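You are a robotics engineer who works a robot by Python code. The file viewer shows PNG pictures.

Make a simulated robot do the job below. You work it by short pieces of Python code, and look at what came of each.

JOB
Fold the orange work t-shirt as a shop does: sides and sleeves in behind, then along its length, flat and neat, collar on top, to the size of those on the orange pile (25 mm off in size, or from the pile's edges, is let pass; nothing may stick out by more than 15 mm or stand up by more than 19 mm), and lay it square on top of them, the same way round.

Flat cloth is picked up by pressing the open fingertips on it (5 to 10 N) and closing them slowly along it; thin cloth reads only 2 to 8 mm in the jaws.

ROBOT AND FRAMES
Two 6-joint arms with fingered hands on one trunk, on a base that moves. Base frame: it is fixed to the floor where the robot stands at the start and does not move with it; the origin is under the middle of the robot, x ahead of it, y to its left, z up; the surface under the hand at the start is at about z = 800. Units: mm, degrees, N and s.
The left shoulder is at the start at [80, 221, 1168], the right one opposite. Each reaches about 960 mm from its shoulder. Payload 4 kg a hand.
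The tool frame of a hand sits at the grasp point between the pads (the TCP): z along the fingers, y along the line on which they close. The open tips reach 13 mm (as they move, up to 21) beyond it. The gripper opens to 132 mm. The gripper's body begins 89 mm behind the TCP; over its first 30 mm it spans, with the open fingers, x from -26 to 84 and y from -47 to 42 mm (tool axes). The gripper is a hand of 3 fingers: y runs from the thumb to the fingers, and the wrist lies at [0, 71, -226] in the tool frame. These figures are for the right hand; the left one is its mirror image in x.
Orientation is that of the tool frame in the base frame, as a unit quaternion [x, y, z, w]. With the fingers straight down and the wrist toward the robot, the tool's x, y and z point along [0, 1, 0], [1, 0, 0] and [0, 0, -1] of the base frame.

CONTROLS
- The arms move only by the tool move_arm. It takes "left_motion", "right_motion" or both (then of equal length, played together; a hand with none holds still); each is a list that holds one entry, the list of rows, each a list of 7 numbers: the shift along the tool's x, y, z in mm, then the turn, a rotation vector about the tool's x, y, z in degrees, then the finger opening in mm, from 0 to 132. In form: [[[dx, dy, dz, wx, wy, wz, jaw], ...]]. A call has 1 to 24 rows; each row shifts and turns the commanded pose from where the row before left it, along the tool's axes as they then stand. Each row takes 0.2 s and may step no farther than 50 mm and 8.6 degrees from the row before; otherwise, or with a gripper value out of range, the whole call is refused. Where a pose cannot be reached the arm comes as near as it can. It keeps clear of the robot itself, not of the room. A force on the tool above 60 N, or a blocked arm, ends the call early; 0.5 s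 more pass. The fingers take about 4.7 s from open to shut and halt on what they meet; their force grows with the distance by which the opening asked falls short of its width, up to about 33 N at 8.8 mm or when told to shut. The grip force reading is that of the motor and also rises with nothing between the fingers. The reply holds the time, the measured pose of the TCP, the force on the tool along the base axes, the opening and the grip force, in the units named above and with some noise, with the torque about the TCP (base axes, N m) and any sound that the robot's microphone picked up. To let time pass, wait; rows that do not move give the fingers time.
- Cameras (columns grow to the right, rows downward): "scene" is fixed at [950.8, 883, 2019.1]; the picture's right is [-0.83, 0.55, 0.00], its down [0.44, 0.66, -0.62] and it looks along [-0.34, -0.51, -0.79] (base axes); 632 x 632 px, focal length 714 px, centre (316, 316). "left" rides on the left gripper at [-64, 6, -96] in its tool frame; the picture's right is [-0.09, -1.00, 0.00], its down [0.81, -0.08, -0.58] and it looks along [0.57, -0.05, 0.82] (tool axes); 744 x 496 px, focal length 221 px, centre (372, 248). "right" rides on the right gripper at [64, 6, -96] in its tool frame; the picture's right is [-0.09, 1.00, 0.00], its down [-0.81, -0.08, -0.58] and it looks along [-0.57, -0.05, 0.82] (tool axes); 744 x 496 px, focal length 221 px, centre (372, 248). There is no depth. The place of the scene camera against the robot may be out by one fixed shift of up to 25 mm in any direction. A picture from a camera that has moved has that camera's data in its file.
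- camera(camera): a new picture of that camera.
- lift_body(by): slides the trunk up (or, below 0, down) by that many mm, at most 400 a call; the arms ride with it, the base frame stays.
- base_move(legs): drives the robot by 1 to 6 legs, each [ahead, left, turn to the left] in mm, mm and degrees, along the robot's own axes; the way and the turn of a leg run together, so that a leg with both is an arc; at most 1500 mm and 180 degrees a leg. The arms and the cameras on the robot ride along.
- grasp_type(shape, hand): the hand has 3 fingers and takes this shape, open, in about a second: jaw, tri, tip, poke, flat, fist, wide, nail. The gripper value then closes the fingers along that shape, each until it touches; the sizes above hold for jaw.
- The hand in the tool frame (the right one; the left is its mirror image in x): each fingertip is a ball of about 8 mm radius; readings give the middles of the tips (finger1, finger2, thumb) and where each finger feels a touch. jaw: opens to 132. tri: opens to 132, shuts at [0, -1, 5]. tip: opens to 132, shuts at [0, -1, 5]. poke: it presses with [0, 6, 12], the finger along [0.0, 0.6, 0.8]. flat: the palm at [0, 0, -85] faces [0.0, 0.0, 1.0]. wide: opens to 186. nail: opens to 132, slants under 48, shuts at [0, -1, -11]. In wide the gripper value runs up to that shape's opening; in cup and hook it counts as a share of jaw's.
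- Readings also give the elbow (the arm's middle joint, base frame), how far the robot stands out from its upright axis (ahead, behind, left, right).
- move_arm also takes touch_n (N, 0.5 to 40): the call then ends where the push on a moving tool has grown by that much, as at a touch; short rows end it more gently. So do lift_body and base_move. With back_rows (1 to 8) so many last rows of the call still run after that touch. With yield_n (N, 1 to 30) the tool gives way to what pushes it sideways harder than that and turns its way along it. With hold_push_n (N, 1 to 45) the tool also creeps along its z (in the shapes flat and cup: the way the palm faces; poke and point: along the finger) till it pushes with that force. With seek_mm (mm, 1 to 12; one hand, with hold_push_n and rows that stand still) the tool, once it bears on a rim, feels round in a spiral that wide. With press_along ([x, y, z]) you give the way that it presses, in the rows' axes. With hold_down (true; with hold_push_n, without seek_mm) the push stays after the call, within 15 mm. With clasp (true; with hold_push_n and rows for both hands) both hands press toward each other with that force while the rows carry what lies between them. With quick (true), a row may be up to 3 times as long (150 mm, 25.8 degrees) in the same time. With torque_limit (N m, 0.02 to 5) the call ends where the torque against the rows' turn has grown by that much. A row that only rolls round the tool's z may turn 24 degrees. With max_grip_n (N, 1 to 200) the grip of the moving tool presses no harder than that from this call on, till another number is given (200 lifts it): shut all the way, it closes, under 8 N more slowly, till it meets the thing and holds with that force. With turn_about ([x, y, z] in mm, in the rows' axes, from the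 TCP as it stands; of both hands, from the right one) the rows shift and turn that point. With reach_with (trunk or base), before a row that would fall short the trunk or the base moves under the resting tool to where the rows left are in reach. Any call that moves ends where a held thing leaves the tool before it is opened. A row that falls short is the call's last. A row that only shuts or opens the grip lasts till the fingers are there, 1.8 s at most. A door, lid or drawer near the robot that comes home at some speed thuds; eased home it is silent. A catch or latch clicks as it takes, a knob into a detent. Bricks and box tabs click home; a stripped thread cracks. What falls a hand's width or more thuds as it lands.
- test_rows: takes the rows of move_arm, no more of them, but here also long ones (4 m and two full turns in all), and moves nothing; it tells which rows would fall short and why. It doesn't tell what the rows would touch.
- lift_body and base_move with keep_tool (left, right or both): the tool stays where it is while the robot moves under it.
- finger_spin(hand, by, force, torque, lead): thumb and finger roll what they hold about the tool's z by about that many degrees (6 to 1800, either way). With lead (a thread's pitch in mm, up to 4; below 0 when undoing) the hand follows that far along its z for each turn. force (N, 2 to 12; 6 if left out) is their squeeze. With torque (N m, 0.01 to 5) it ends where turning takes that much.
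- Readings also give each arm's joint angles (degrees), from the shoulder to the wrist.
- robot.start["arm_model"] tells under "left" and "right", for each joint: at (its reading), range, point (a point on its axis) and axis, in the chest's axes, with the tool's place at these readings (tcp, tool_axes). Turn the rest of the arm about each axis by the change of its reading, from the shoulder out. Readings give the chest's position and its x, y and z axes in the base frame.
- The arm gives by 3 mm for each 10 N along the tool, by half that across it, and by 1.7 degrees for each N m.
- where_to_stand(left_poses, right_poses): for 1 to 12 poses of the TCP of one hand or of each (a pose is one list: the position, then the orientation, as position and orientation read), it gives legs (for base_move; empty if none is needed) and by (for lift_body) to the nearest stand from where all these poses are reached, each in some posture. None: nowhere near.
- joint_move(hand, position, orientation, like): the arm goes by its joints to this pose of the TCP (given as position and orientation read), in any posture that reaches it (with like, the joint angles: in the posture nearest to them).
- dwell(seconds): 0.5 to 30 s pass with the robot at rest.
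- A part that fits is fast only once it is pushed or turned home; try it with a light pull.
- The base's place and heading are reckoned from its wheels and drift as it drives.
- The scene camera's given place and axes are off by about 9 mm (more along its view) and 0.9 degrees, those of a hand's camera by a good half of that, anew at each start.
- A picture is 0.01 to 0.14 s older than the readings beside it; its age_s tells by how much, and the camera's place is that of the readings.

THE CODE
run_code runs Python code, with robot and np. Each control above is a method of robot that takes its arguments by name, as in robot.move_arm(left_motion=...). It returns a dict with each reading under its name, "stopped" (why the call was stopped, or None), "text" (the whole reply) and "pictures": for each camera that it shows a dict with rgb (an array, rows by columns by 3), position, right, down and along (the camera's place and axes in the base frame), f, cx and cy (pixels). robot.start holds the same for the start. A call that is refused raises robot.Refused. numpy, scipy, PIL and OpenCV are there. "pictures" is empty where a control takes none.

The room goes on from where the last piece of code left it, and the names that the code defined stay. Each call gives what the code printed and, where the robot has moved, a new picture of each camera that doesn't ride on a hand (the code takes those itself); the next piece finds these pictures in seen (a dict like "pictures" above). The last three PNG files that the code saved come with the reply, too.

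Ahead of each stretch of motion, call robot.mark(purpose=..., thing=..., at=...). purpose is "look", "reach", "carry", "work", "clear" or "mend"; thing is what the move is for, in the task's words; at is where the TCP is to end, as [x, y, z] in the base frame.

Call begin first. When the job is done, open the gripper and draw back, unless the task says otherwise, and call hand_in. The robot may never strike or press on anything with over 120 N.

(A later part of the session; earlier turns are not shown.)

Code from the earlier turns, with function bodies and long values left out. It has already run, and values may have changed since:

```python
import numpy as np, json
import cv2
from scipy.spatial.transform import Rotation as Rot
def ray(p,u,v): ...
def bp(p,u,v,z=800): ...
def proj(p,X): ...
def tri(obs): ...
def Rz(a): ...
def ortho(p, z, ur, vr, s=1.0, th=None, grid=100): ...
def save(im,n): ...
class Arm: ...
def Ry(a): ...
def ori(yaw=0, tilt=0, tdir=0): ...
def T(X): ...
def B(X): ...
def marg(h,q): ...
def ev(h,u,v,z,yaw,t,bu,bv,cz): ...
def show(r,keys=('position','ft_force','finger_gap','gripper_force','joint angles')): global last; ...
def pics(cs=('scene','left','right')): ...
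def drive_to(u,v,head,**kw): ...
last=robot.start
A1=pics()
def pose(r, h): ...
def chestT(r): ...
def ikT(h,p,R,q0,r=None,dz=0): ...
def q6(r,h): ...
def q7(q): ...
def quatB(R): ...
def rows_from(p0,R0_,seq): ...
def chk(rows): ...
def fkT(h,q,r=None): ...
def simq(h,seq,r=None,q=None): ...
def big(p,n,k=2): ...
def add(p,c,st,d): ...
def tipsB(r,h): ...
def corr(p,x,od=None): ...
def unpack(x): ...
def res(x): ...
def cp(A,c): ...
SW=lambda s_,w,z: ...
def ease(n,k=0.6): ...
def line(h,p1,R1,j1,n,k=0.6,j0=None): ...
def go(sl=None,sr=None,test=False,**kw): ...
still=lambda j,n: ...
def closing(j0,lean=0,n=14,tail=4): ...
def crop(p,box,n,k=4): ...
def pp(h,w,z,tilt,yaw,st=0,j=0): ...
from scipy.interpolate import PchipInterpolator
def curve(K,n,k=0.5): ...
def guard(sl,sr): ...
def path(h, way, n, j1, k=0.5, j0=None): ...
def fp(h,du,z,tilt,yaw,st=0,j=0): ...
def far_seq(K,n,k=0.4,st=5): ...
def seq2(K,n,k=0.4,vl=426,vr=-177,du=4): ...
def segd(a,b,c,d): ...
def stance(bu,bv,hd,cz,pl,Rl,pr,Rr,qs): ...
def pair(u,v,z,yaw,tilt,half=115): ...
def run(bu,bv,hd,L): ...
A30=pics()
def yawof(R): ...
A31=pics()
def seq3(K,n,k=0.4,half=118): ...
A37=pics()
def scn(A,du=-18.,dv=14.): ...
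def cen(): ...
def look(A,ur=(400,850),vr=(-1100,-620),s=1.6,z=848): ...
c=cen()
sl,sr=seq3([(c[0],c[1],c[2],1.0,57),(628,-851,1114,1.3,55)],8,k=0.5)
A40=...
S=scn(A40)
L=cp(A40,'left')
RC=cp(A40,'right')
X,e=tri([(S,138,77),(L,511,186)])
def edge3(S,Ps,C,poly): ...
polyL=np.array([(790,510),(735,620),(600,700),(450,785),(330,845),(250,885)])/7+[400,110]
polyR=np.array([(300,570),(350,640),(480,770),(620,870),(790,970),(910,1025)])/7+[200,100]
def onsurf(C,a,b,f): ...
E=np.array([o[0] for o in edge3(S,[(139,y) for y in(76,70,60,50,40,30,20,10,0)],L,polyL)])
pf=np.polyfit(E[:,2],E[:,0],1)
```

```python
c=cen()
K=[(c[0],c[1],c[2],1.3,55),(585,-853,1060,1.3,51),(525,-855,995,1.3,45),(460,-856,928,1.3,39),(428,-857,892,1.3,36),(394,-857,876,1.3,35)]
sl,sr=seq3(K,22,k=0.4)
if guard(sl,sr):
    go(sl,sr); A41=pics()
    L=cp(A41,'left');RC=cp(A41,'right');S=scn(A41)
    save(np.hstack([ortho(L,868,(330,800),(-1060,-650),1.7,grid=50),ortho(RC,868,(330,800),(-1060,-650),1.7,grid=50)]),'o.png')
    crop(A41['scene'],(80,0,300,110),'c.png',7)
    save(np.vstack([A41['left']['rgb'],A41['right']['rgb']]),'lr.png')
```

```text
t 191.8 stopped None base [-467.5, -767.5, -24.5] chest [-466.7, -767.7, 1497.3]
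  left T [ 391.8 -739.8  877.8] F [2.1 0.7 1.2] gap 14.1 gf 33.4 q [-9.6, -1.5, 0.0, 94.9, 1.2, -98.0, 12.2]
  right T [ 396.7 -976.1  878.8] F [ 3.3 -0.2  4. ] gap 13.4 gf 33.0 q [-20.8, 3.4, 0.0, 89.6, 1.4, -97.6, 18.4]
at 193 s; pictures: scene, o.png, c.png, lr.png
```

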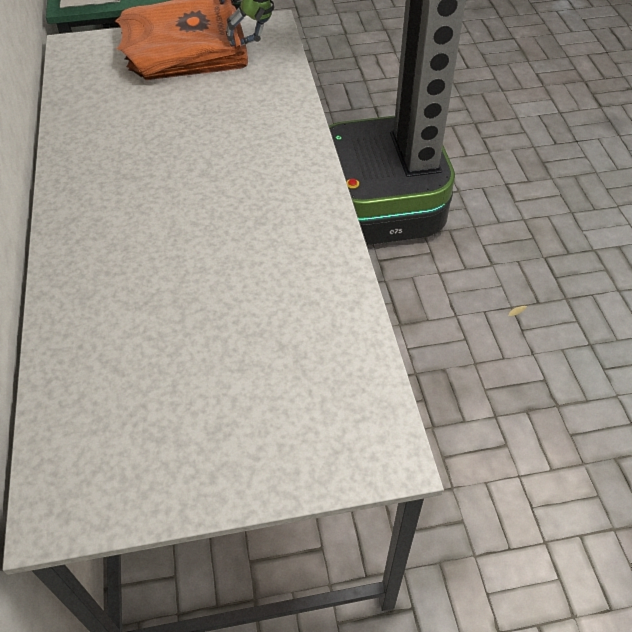

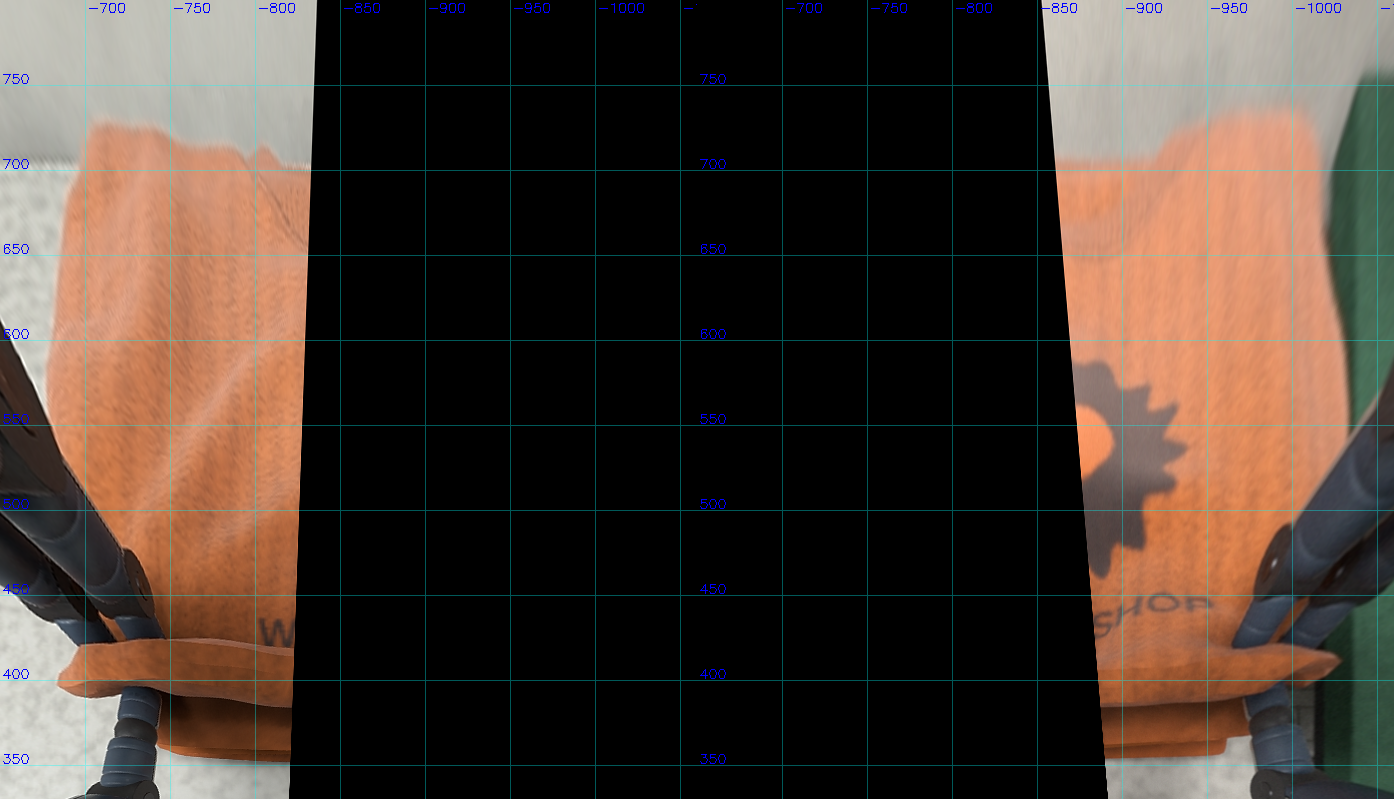

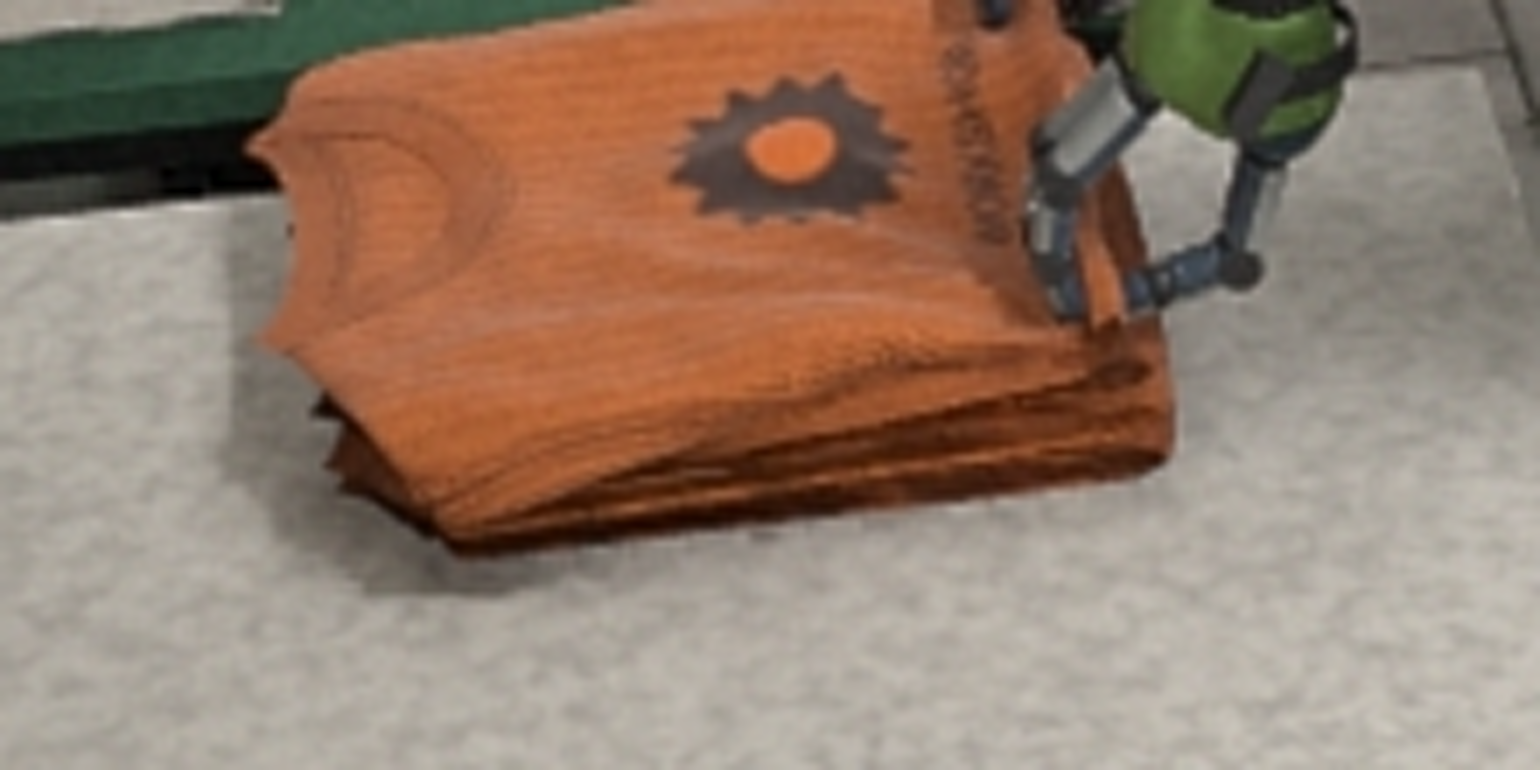

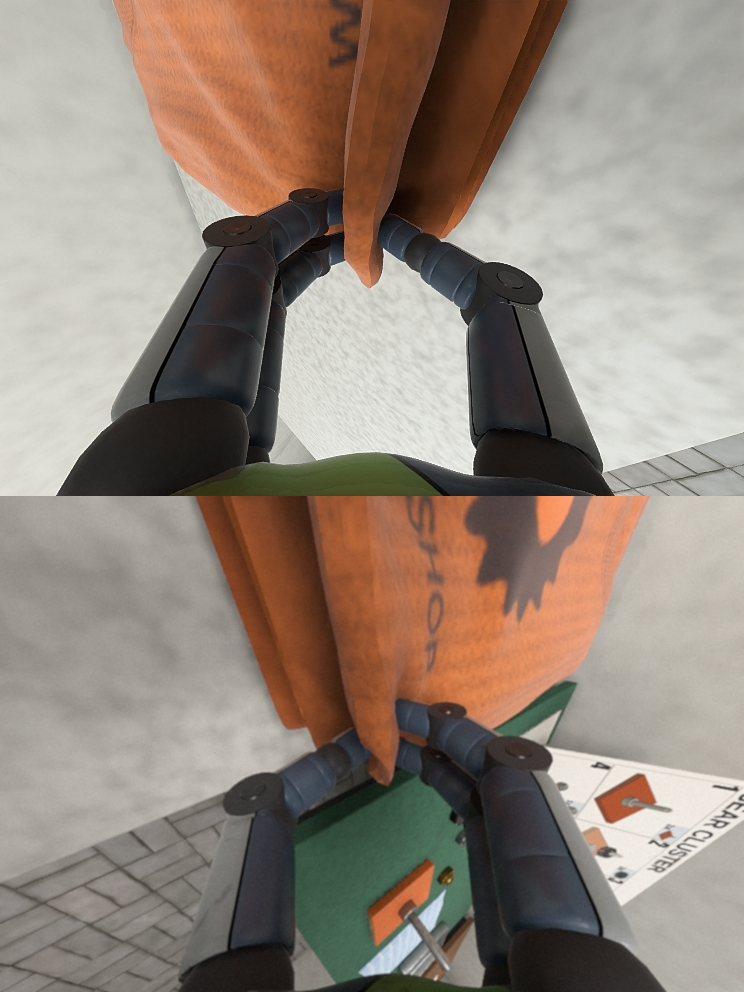

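```python
crop(A41['left'],(90,0,330,240),'l.png',5)
crop(A41['right'],(430,0,670,240),'r.png',5)
crop(A41['scene'],(105,0,205,90),'c.png',14)
print(T(L['position']),T(RC['position']))
```

```text
[ 342.5 -796.3  963.1] [ 343.2 -911.9  959.5]
at 193 s; pictures: l.png, r.png, c.png
```

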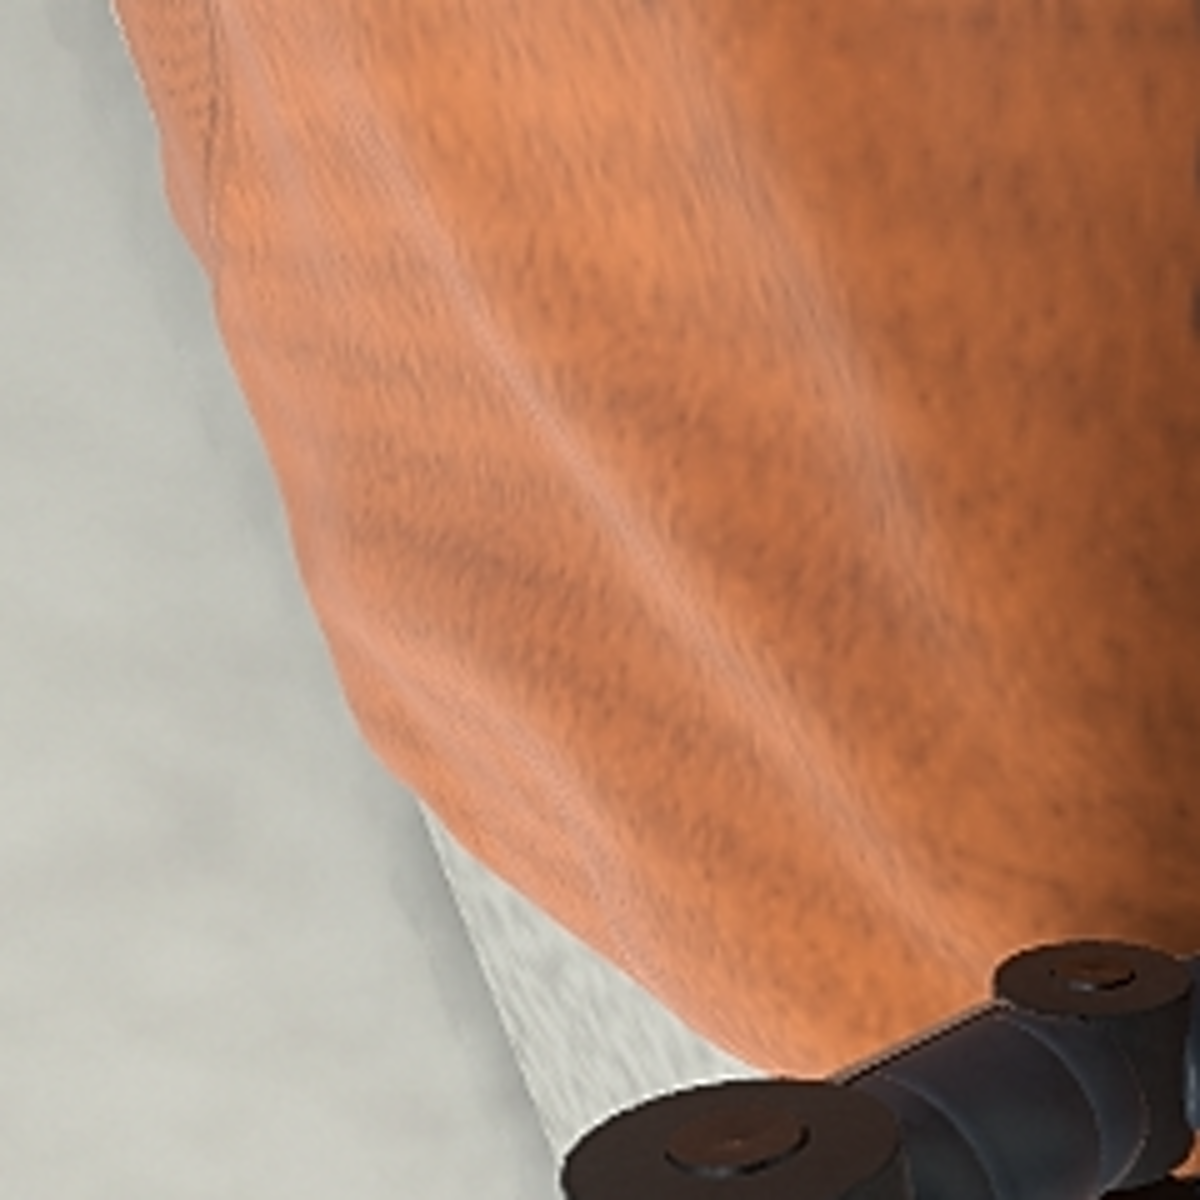

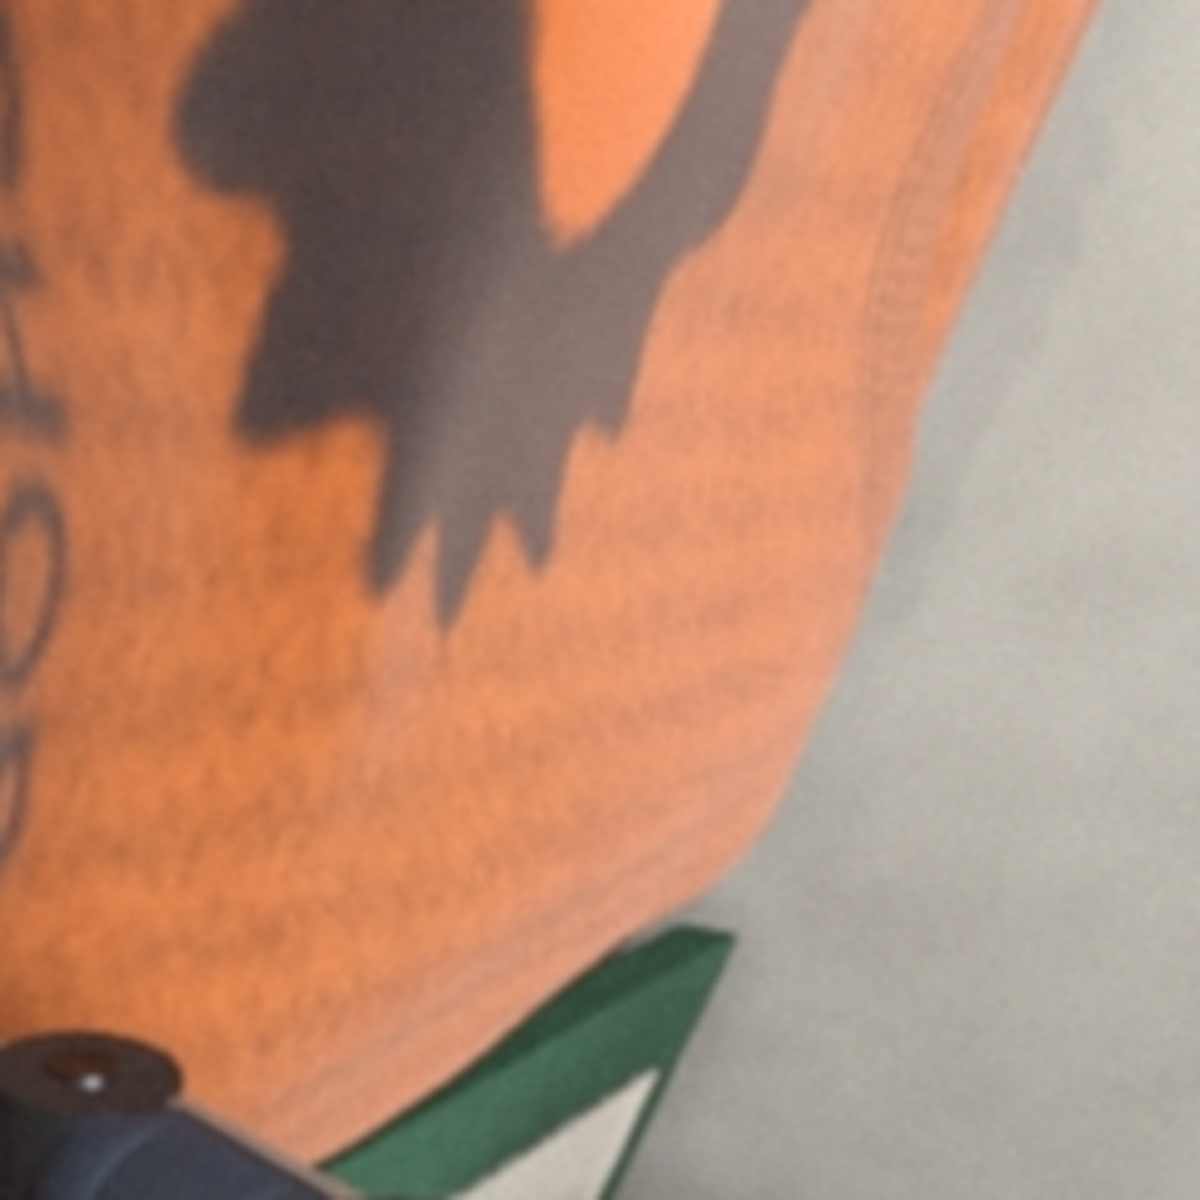

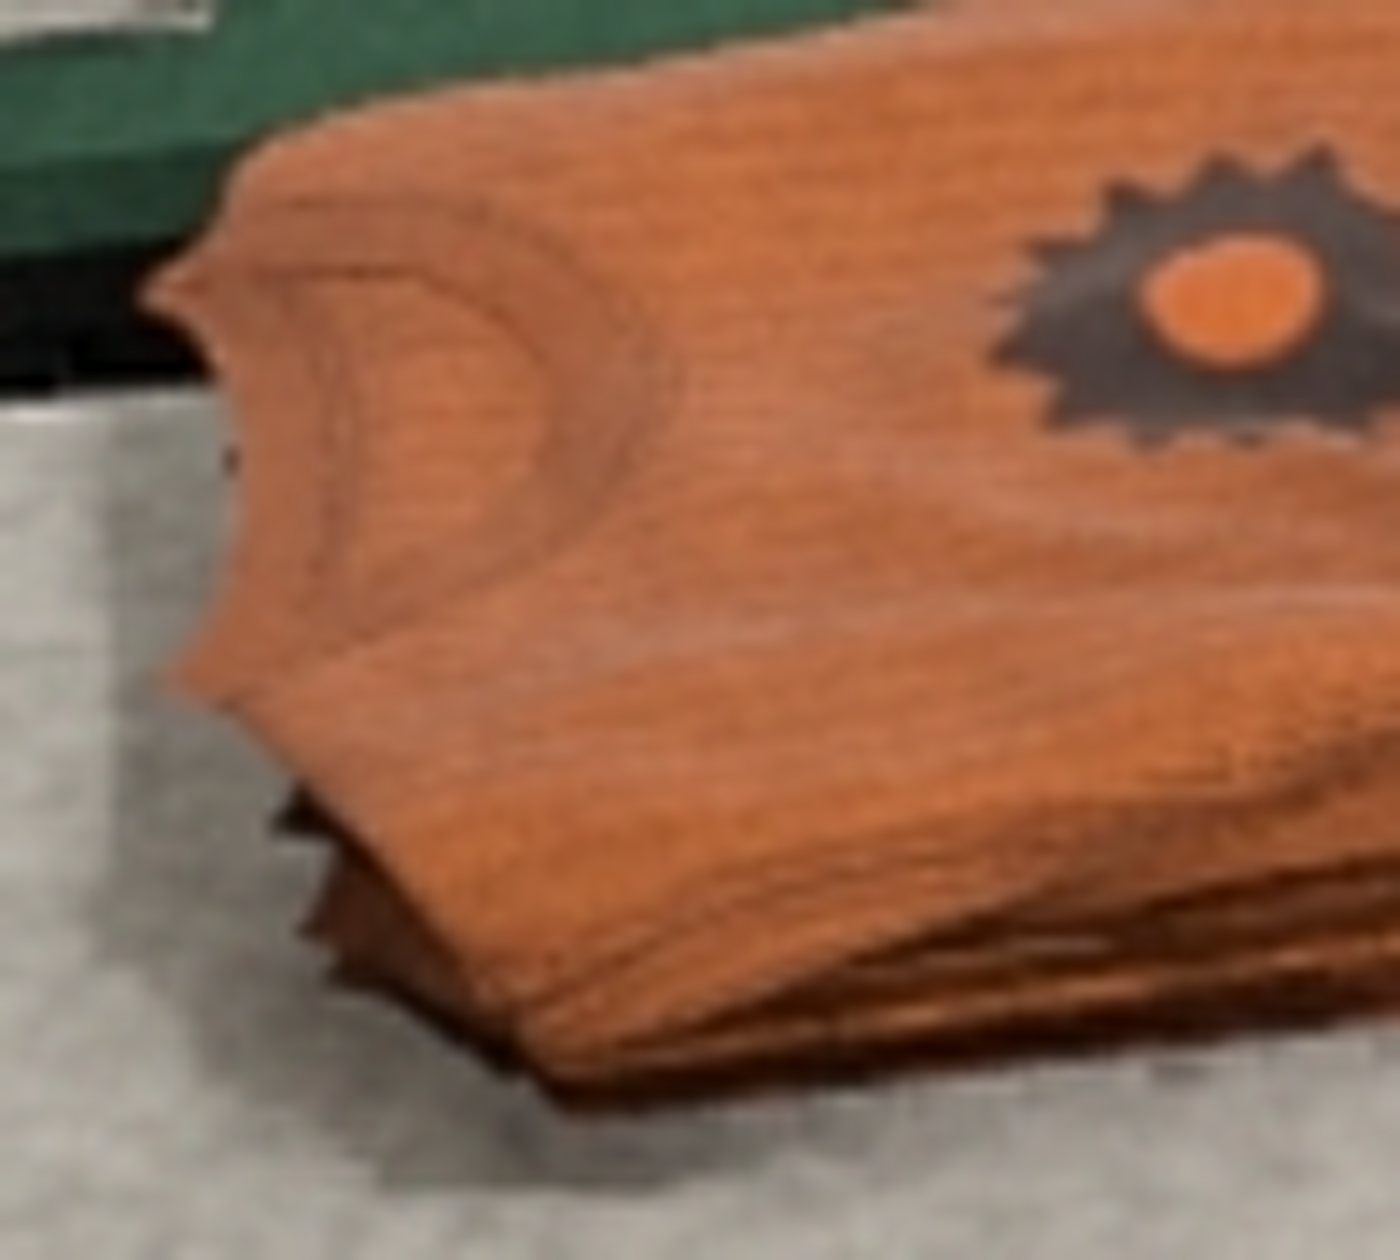

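```python
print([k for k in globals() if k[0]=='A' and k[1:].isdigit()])
S0=cp(A1,'scene')
save(ortho(S0,806,(150,1050),(-700,650),1.1,grid=50),'o.png')
for n in (33,34,35,36):
    pass
save(np.hstack([np.vstack([globals()['A%d'%n]['scene']['rgb'][:400,:450] for n in ns]) for ns in((30,31),(32,33),(34,35))]),'hist.png')
```

```text
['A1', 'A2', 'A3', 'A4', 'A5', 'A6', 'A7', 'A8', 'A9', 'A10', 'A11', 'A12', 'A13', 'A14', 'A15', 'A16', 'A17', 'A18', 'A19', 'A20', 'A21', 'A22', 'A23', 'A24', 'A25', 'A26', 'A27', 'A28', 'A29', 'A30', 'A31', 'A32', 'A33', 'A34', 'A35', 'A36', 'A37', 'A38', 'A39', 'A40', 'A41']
at 193 s; pictures: o.png, hist.png
```

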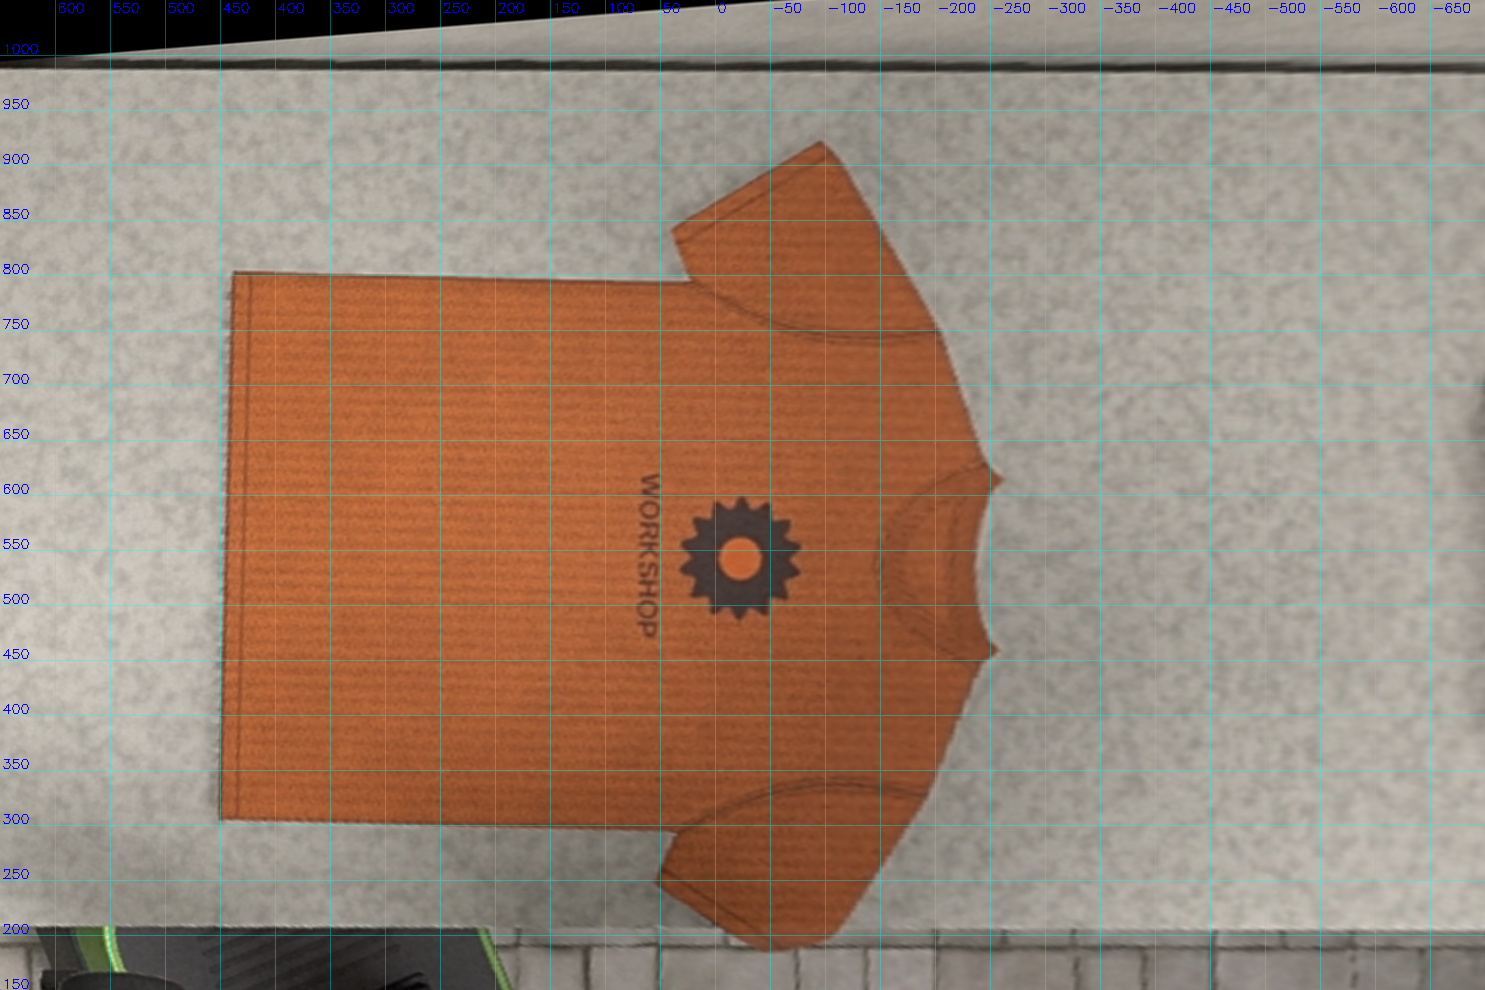

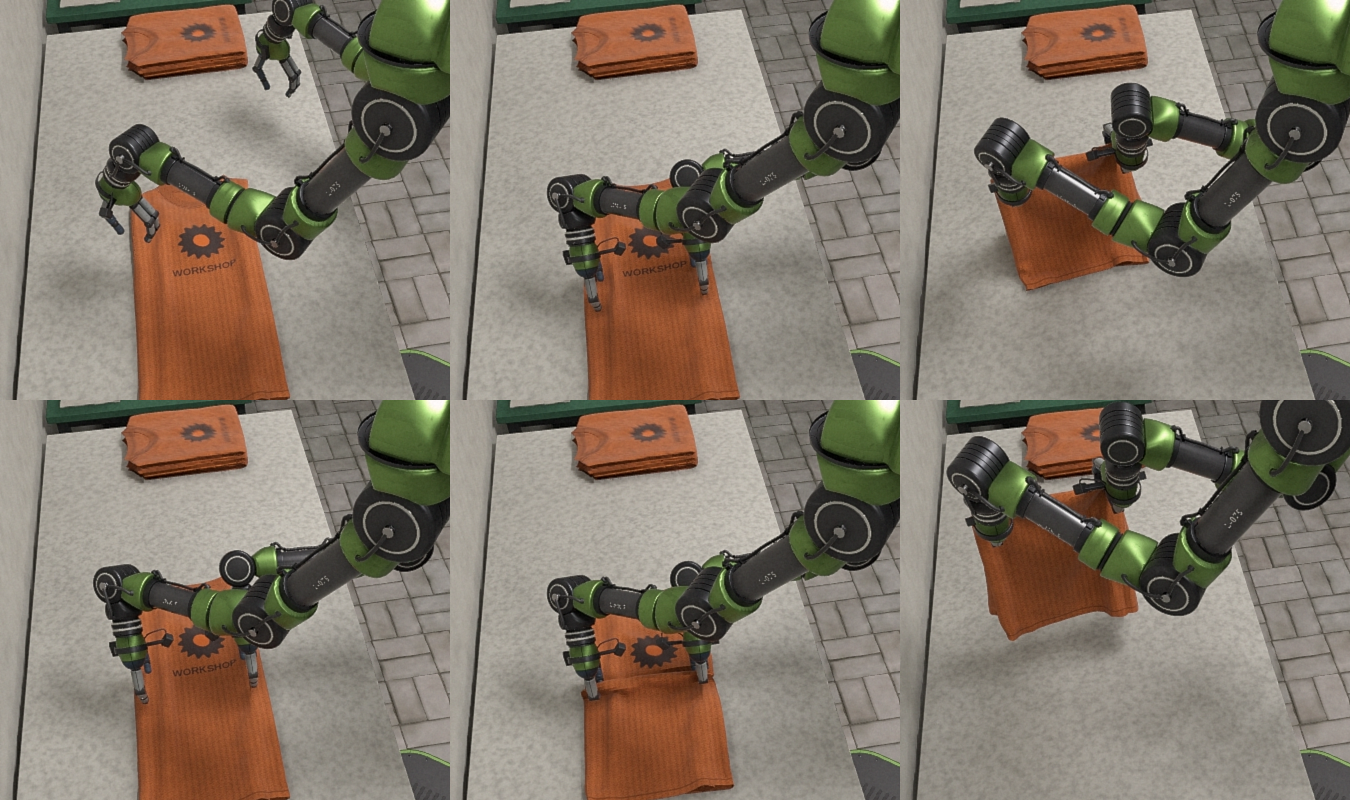

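```python
S30=cp(A30,'scene');S31=cp(A31,'scene')
save(np.hstack([ortho(S30,812,(380,800),(-330,480),1.8,grid=50)]),'o.png')
save(np.hstack([ortho(cp(A31,'left'),812,(380,800),(-330,480),1.8,grid=50)]),'o2.png')
# flap centre of mass, collar half (s from centre line, d from neck points)
from matplotlib.path import Path as MP
```

```text
Traceback (most recent call last):
  File "code70", line 5, in <module>
    from matplotlib.path import Path as MP
ModuleNotFoundError: No module named 'matplotlib'
at 193 s; pictures: o.png, o2.png
```

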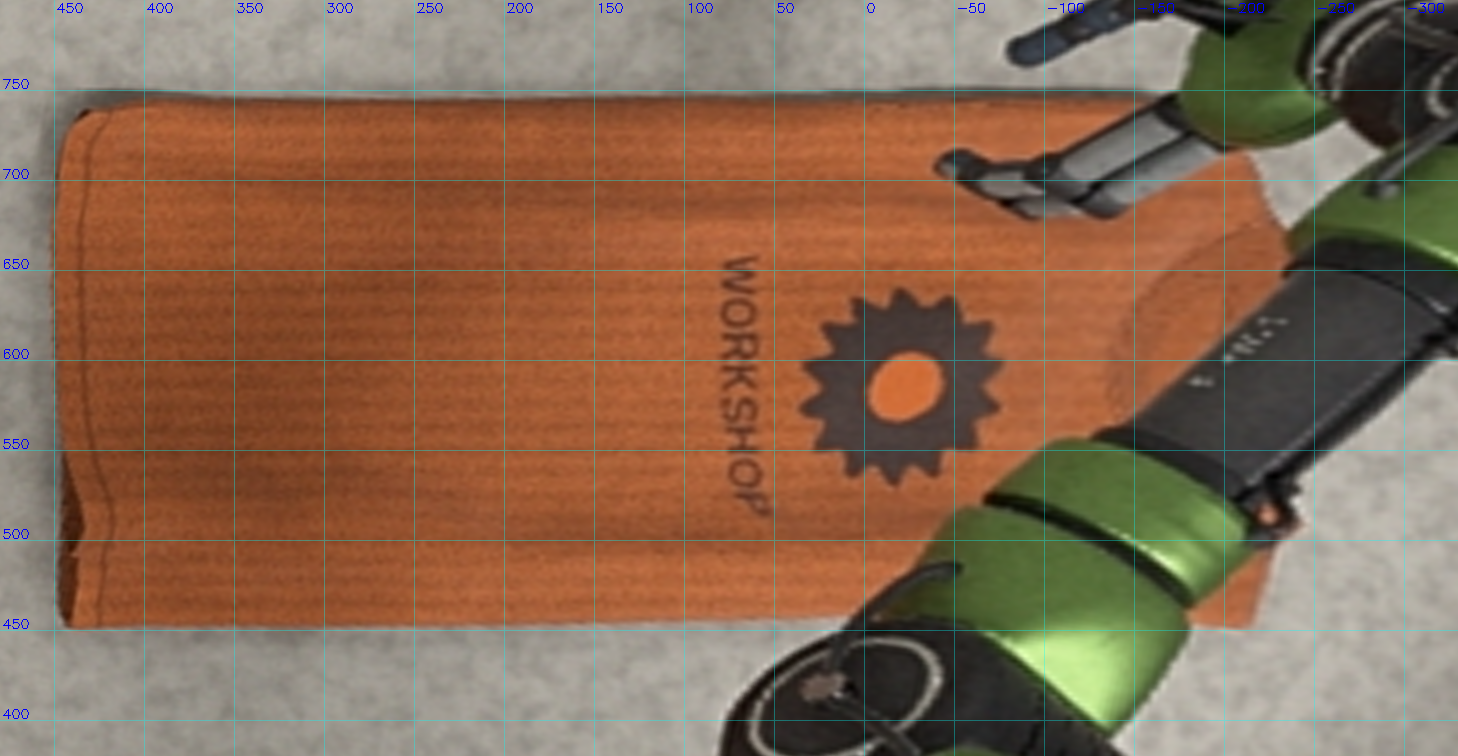

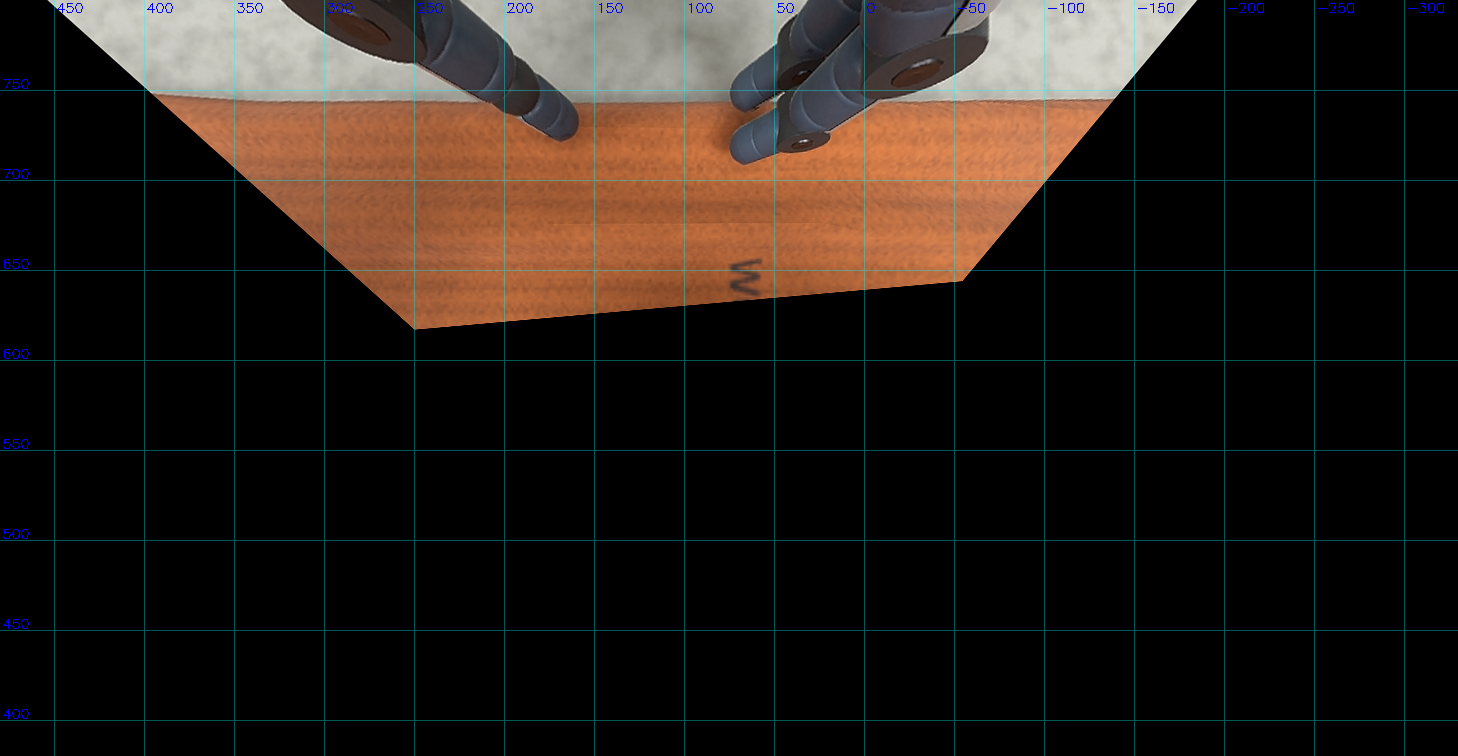

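```python
poly=np.array([(0,25),(78,0),(95,15),(213,58),(383,172),(300,305),(250,285),(248,700),(0,700)],np.int32)
m=np.zeros((720,400),np.uint8);cv2.fillPoly(m,[poly],1)
dd,ss=np.nonzero(m)
for s0 in(132,148,166):
    k=(ss>s0)&(dd<345);print(s0,'collar flap x',(ss[k]-s0-4).mean().round(),'depth',(345-dd[k]).mean().round(),'area',k.sum(),'flap width',248-s0-4)
```

```text
132 collar flap x 91.0 depth 147.0 area 52232 flap width 112
148 collar flap x 84.0 depth 146.0 area 47217 flap width 96
166 collar flap x 76.0 depth 145.0 area 41687 flap width 78
at 193 s; pictures: none, as the robot has not moved
```

```python
def RX(a): return Rot.from_rotvec([np.radians(a),0,0]).as_matrix()
def RY(a): return Rot.from_rotvec([0,np.radians(a),0]).as_matrix()
def pr2(u,v,z,yaw,tilt,roll=0,dl=78,dr=61,lean=18):
    a=np.radians(yaw);side=np.array([-np.sin(a),np.cos(a),0]);c=np.array([u,v,z],float);R=ori(0,tilt,0);Q=Rz(a)
    return c+side*dl,Q@RX(-roll)@R@RY(-lean),c-side*dr,Q@RX(roll)@R@RY(lean)
def seq4(K,n,k=0.4,jaw=0):
    K=np.array(K,float); d=np.r_[0,np.cumsum(np.linalg.norm(np.diff(K[:,:3],axis=0),axis=1)+np.abs(np.diff(K[:,5:],axis=0)).max(1)*0.3+1e-3)]
    C=PchipInterpolator(d/d[-1],K)(np.clip(ease(n,k),0,1)); L_=[];R_=[]
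    for i,c in enumerate(C):
        a=pr2(*c); j=jaw[i] if hasattr(jaw,'__len__') else jaw; L_.append((a[0],a[1],j)); R_.append((a[2],a[3],j))
    return L_,R_
c=cen();print(c)
print([Rot.from_matrix(pose(last,h)[1].T@ori(1.3,35,1.3)).as_rotvec(degrees=True).round(1) for h in('left','right')])
k0=(c[0],c[1],879,1.3,35,0,118,118,0)
open_=seq4([k0,(c[0],c[1],881,1.3,35,0,118,118,0)],2,jaw=28)
slide=seq4([(c[0],c[1],881,1.3,35,0,118,118,0),(c[0],c[1],881,1.3,35,0,78,61,18)],7,k=0.7,jaw=28)
SL=open_[0]+slide[0];SR=open_[1]+slide[1]
go(SL,SR,test=True)
up=seq4([(c[0],c[1],881,1.3,35,0,78,61,18),(440,-856,950,1.3,40,0,78,61,18),(560,-853,1090,1.3,54,6,78,61,18),(690,-851,1180,1.3,60,14,78,61,18),(782,-850,1165,1.3,62,15,78,61,18),(782,-850,1125,1.3,62,15,78,61,18)],14)
go(SL+up[0],SR+up[1],test=True)
```

```text
[ 394.3 -857.9  878.3]
[array([0.1, 0.1, 0. ]), array([0.1, 0.1, 0. ])]
left (9, np.float64(7.7), np.float64(3.5)) max err 0.0 min margin 16.4 [ -9.6  -1.1  94.8   1.1 -98.6  12.3   0.   16.4]
right (9, np.float64(10.9), np.float64(3.5)) max err 0.0 min margin 17.1 [-20.7   3.8  89.3   1.5 -97.9  18.3   0.   17.1]
every row is in reach
left fingertips at the last pose, as now bent (base frame): [[62.0, -888.0, 885.0], [73.0, -867.0, 880.0], [50.0, -869.0, 874.0]]
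right fingertips at the last pose, as now bent (base frame): [[20.0, -992.0, 886.0], [14.0, -1015.0, 879.0], [-1.0, -998.0, 874.0]]
left (23, np.float64(51.0), np.float64(4.1)) max err 0.0 min margin 12.4 [  -3.5    7.   100.6   14.6 -102.6   -2.2    0.    12.4]
right (23, np.float64(51.0), np.float64(4.1)) max err 9.7 min margin 10.1 [ -8.8  65.5  12.1  30.4 -55.6 -17.6   9.7  10.1]
right hand would fall short: row 23 (row 23: the arm is stretched; short by 32.0 mm and 0.0 degrees; the last pose is in reach with the trunk moved by -50.0 mm; with reach_with the robot looks for a place from which the rows are in reach)
left fingertips at the last pose, as now bent (base frame): [[420.0, -1027.0, 1136.0], [433.0, -1009.0, 1127.0], [413.0, -1016.0, 1116.0]]
right fingertips at the last pose, as now bent (base frame): [[376.0, -1137.0, 1135.0], [374.0, -1159.0, 1124.0], [364.0, -1141.0, 1114.0]]
at 193 s; pictures: scene
```

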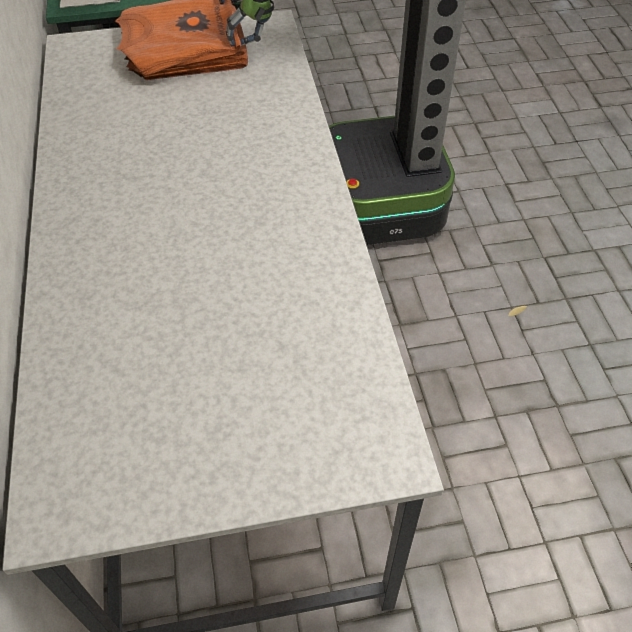

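```python
robot.mark(purpose='mend',thing='orange work t-shirt',at=[float(x) for x in B([394,-850,881])])
pl,Rl_=pose(last,'left');pr,Rr_=pose(last,'right')
slide=seq4([(c[0],c[1],879,1.3,35,0,118,118,0),(c[0],c[1],881,1.3,35,0,108,104,4.5),(c[0],c[1],881,1.3,35,0,78,61,18)],9,k=0.7,jaw=28)
SL=[(pl,Rl_,28)]+slide[0];SR=[(pr,Rr_,28)]+slide[1]
if guard(SL,SR):
    go(SL,SR); A42=pics()
    crop(A42['scene'],(80,0,300,110),'c.png',7)
    save(cv2.resize(np.vstack([A42['left']['rgb'][:380],A42['right']['rgb'][:380]]),None,fx=1.8,fy=1.8,interpolation=cv2.INTER_CUBIC),'lr.png')
    print(last['left_fingertips'],last['right_fingertips'])
```

```text
t 197.3 stopped None base [-467.5, -767.4, -24.5] chest [-467.2, -767.4, 1497.3]
  left T [ 392.1 -779.8  879.7] F [-1.9  2.7  2.3] gap 29.3 gf 0.0 q [-5.2, -1.2, 0.0, 93.4, 14.4, -96.5, -1.7]
  right T [ 394.6 -919.1  880.3] F [-0.  -0.8  3.1] gap 28.5 gf 0.1 q [-18.6, 4.1, 0.0, 87.6, 15.1, -94.3, 5.8]
[[-11.7, 22.2, 5.3], [12.3, 21.9, 4.8], [-0.9, -23.3, 4.5]] [[12.3, 21.9, 4.5], [-11.6, 21.1, 4.9], [-0.1, -23.7, 3.8]]
at 198 s; pictures: scene, c.png, lr.png
```

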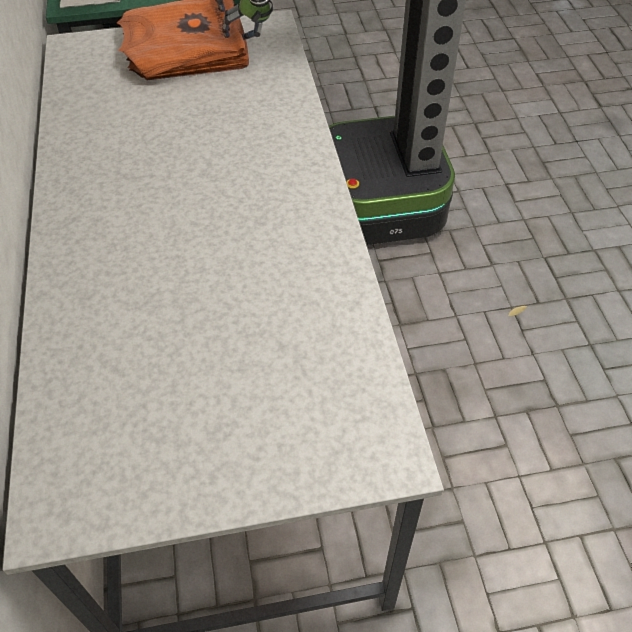

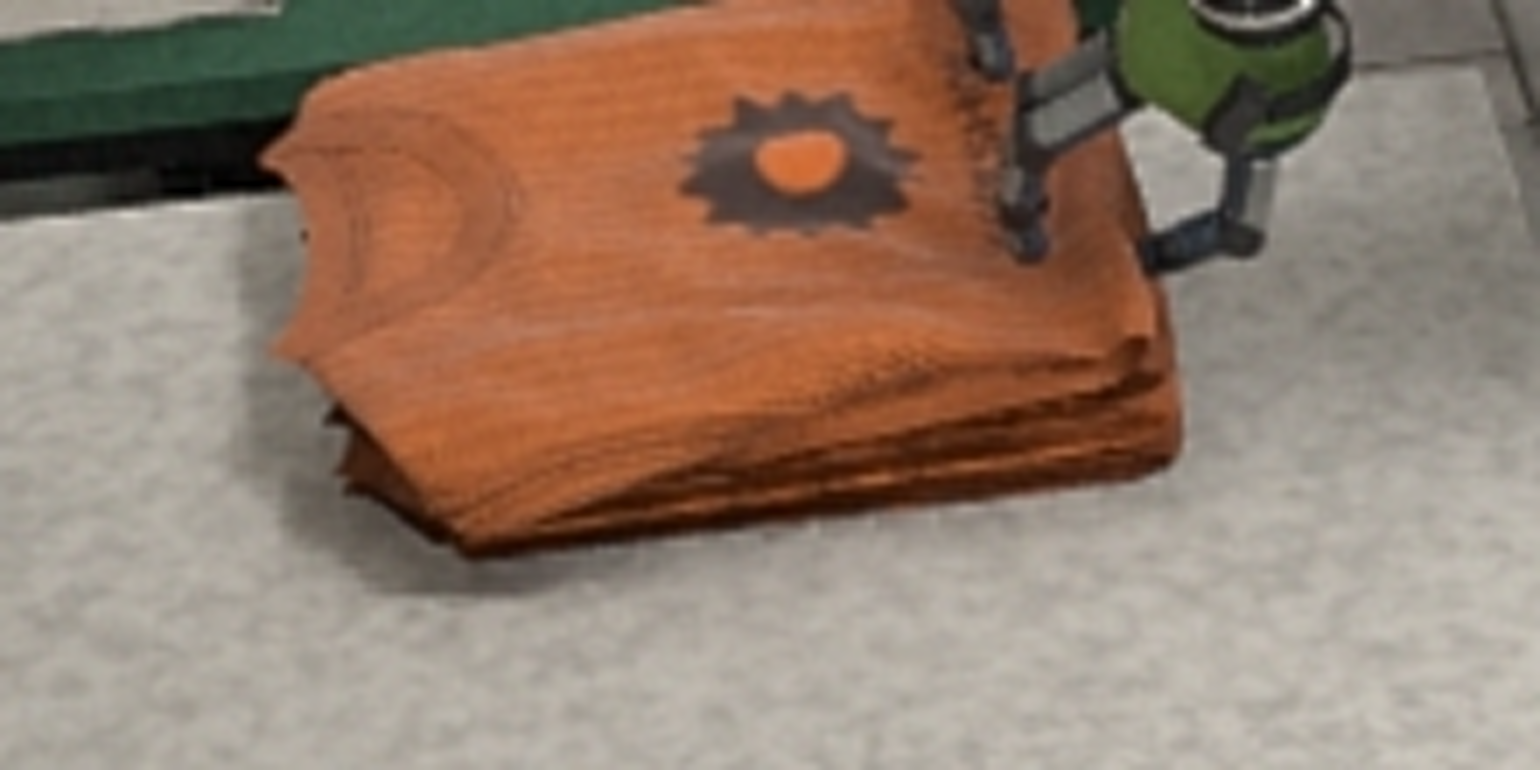

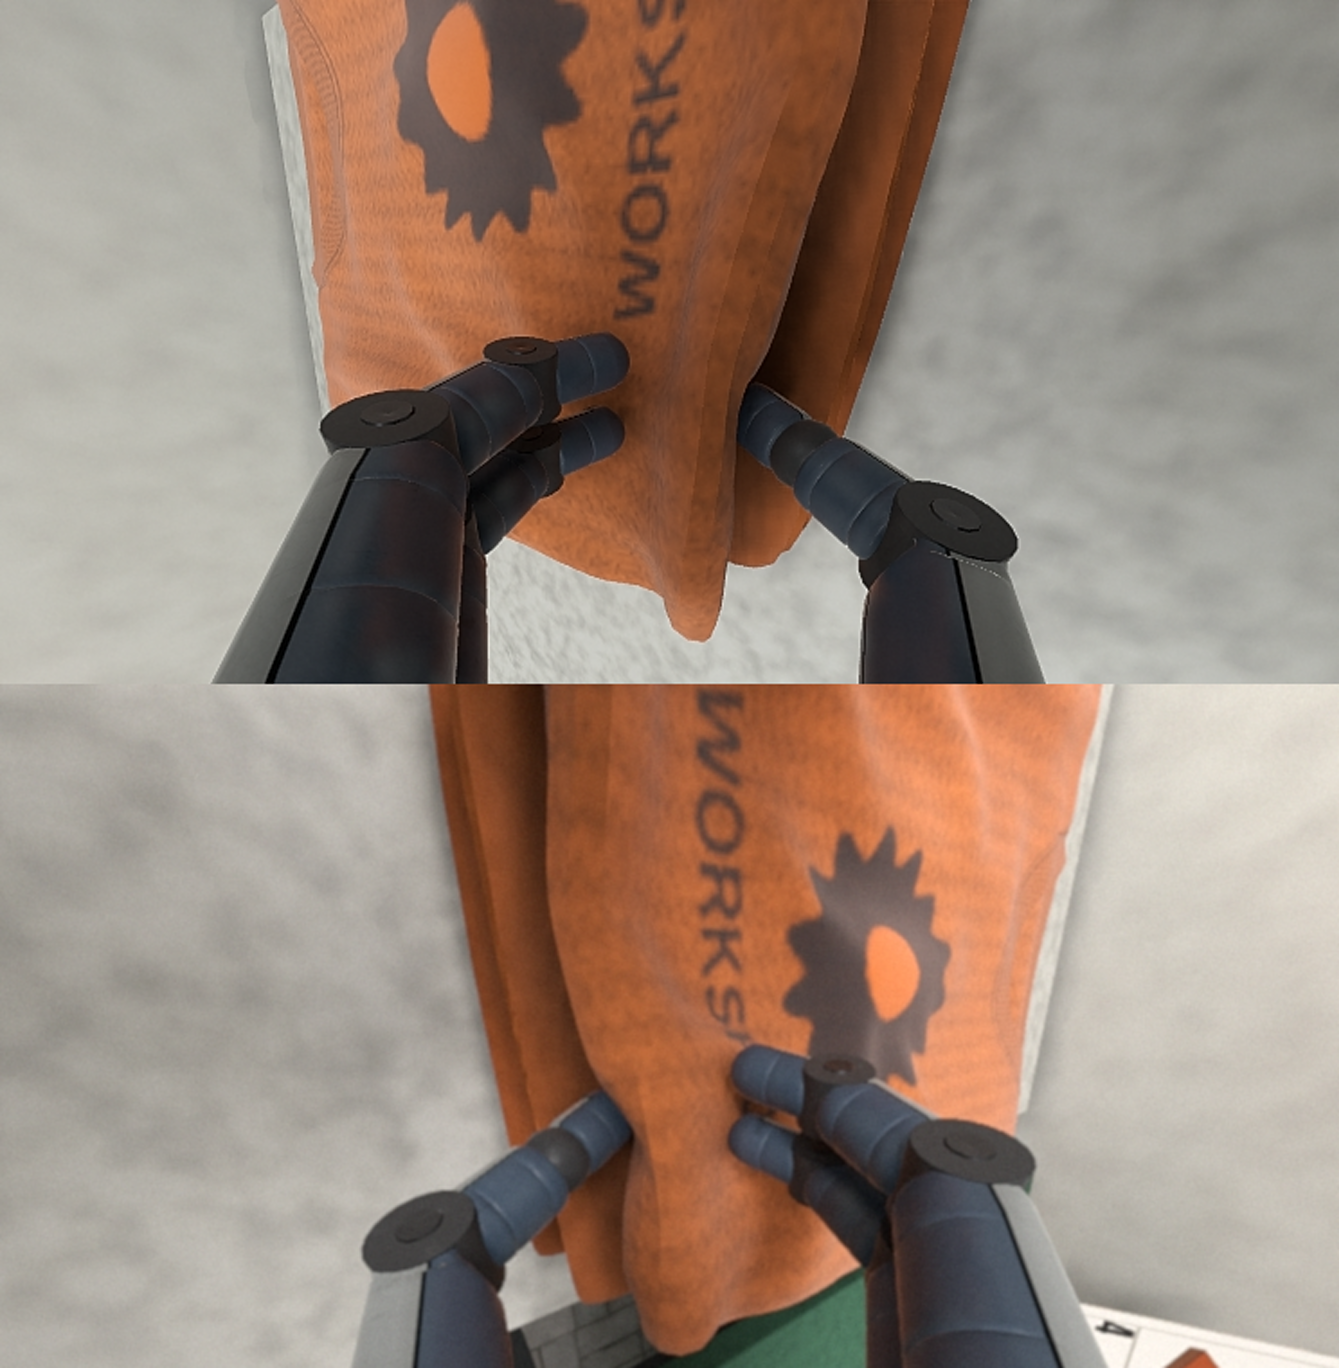

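```python
L=cp(A42,'left');RC=cp(A42,'right')
print(T(L['position']),T(RC['position']))
save(np.hstack([ortho(L,880,(320,780),(-1060,-650),1.8,grid=50),ortho(RC,880,(320,780),(-1060,-650),1.8,grid=50)]),'o.png')
def pilecrop(A): return cv2.resize(A['scene']['rgb'][45:90,110:260],None,fx=9,fy=9,interpolation=cv2.INTER_CUBIC)
save(np.vstack([pilecrop(A) for A in(A37,A41,A42)]),'c.png')
```

```text
[ 335.7 -803.8  975. ] [ 334.1 -888.1  974.5]
at 198 s; pictures: o.png, c.png
```

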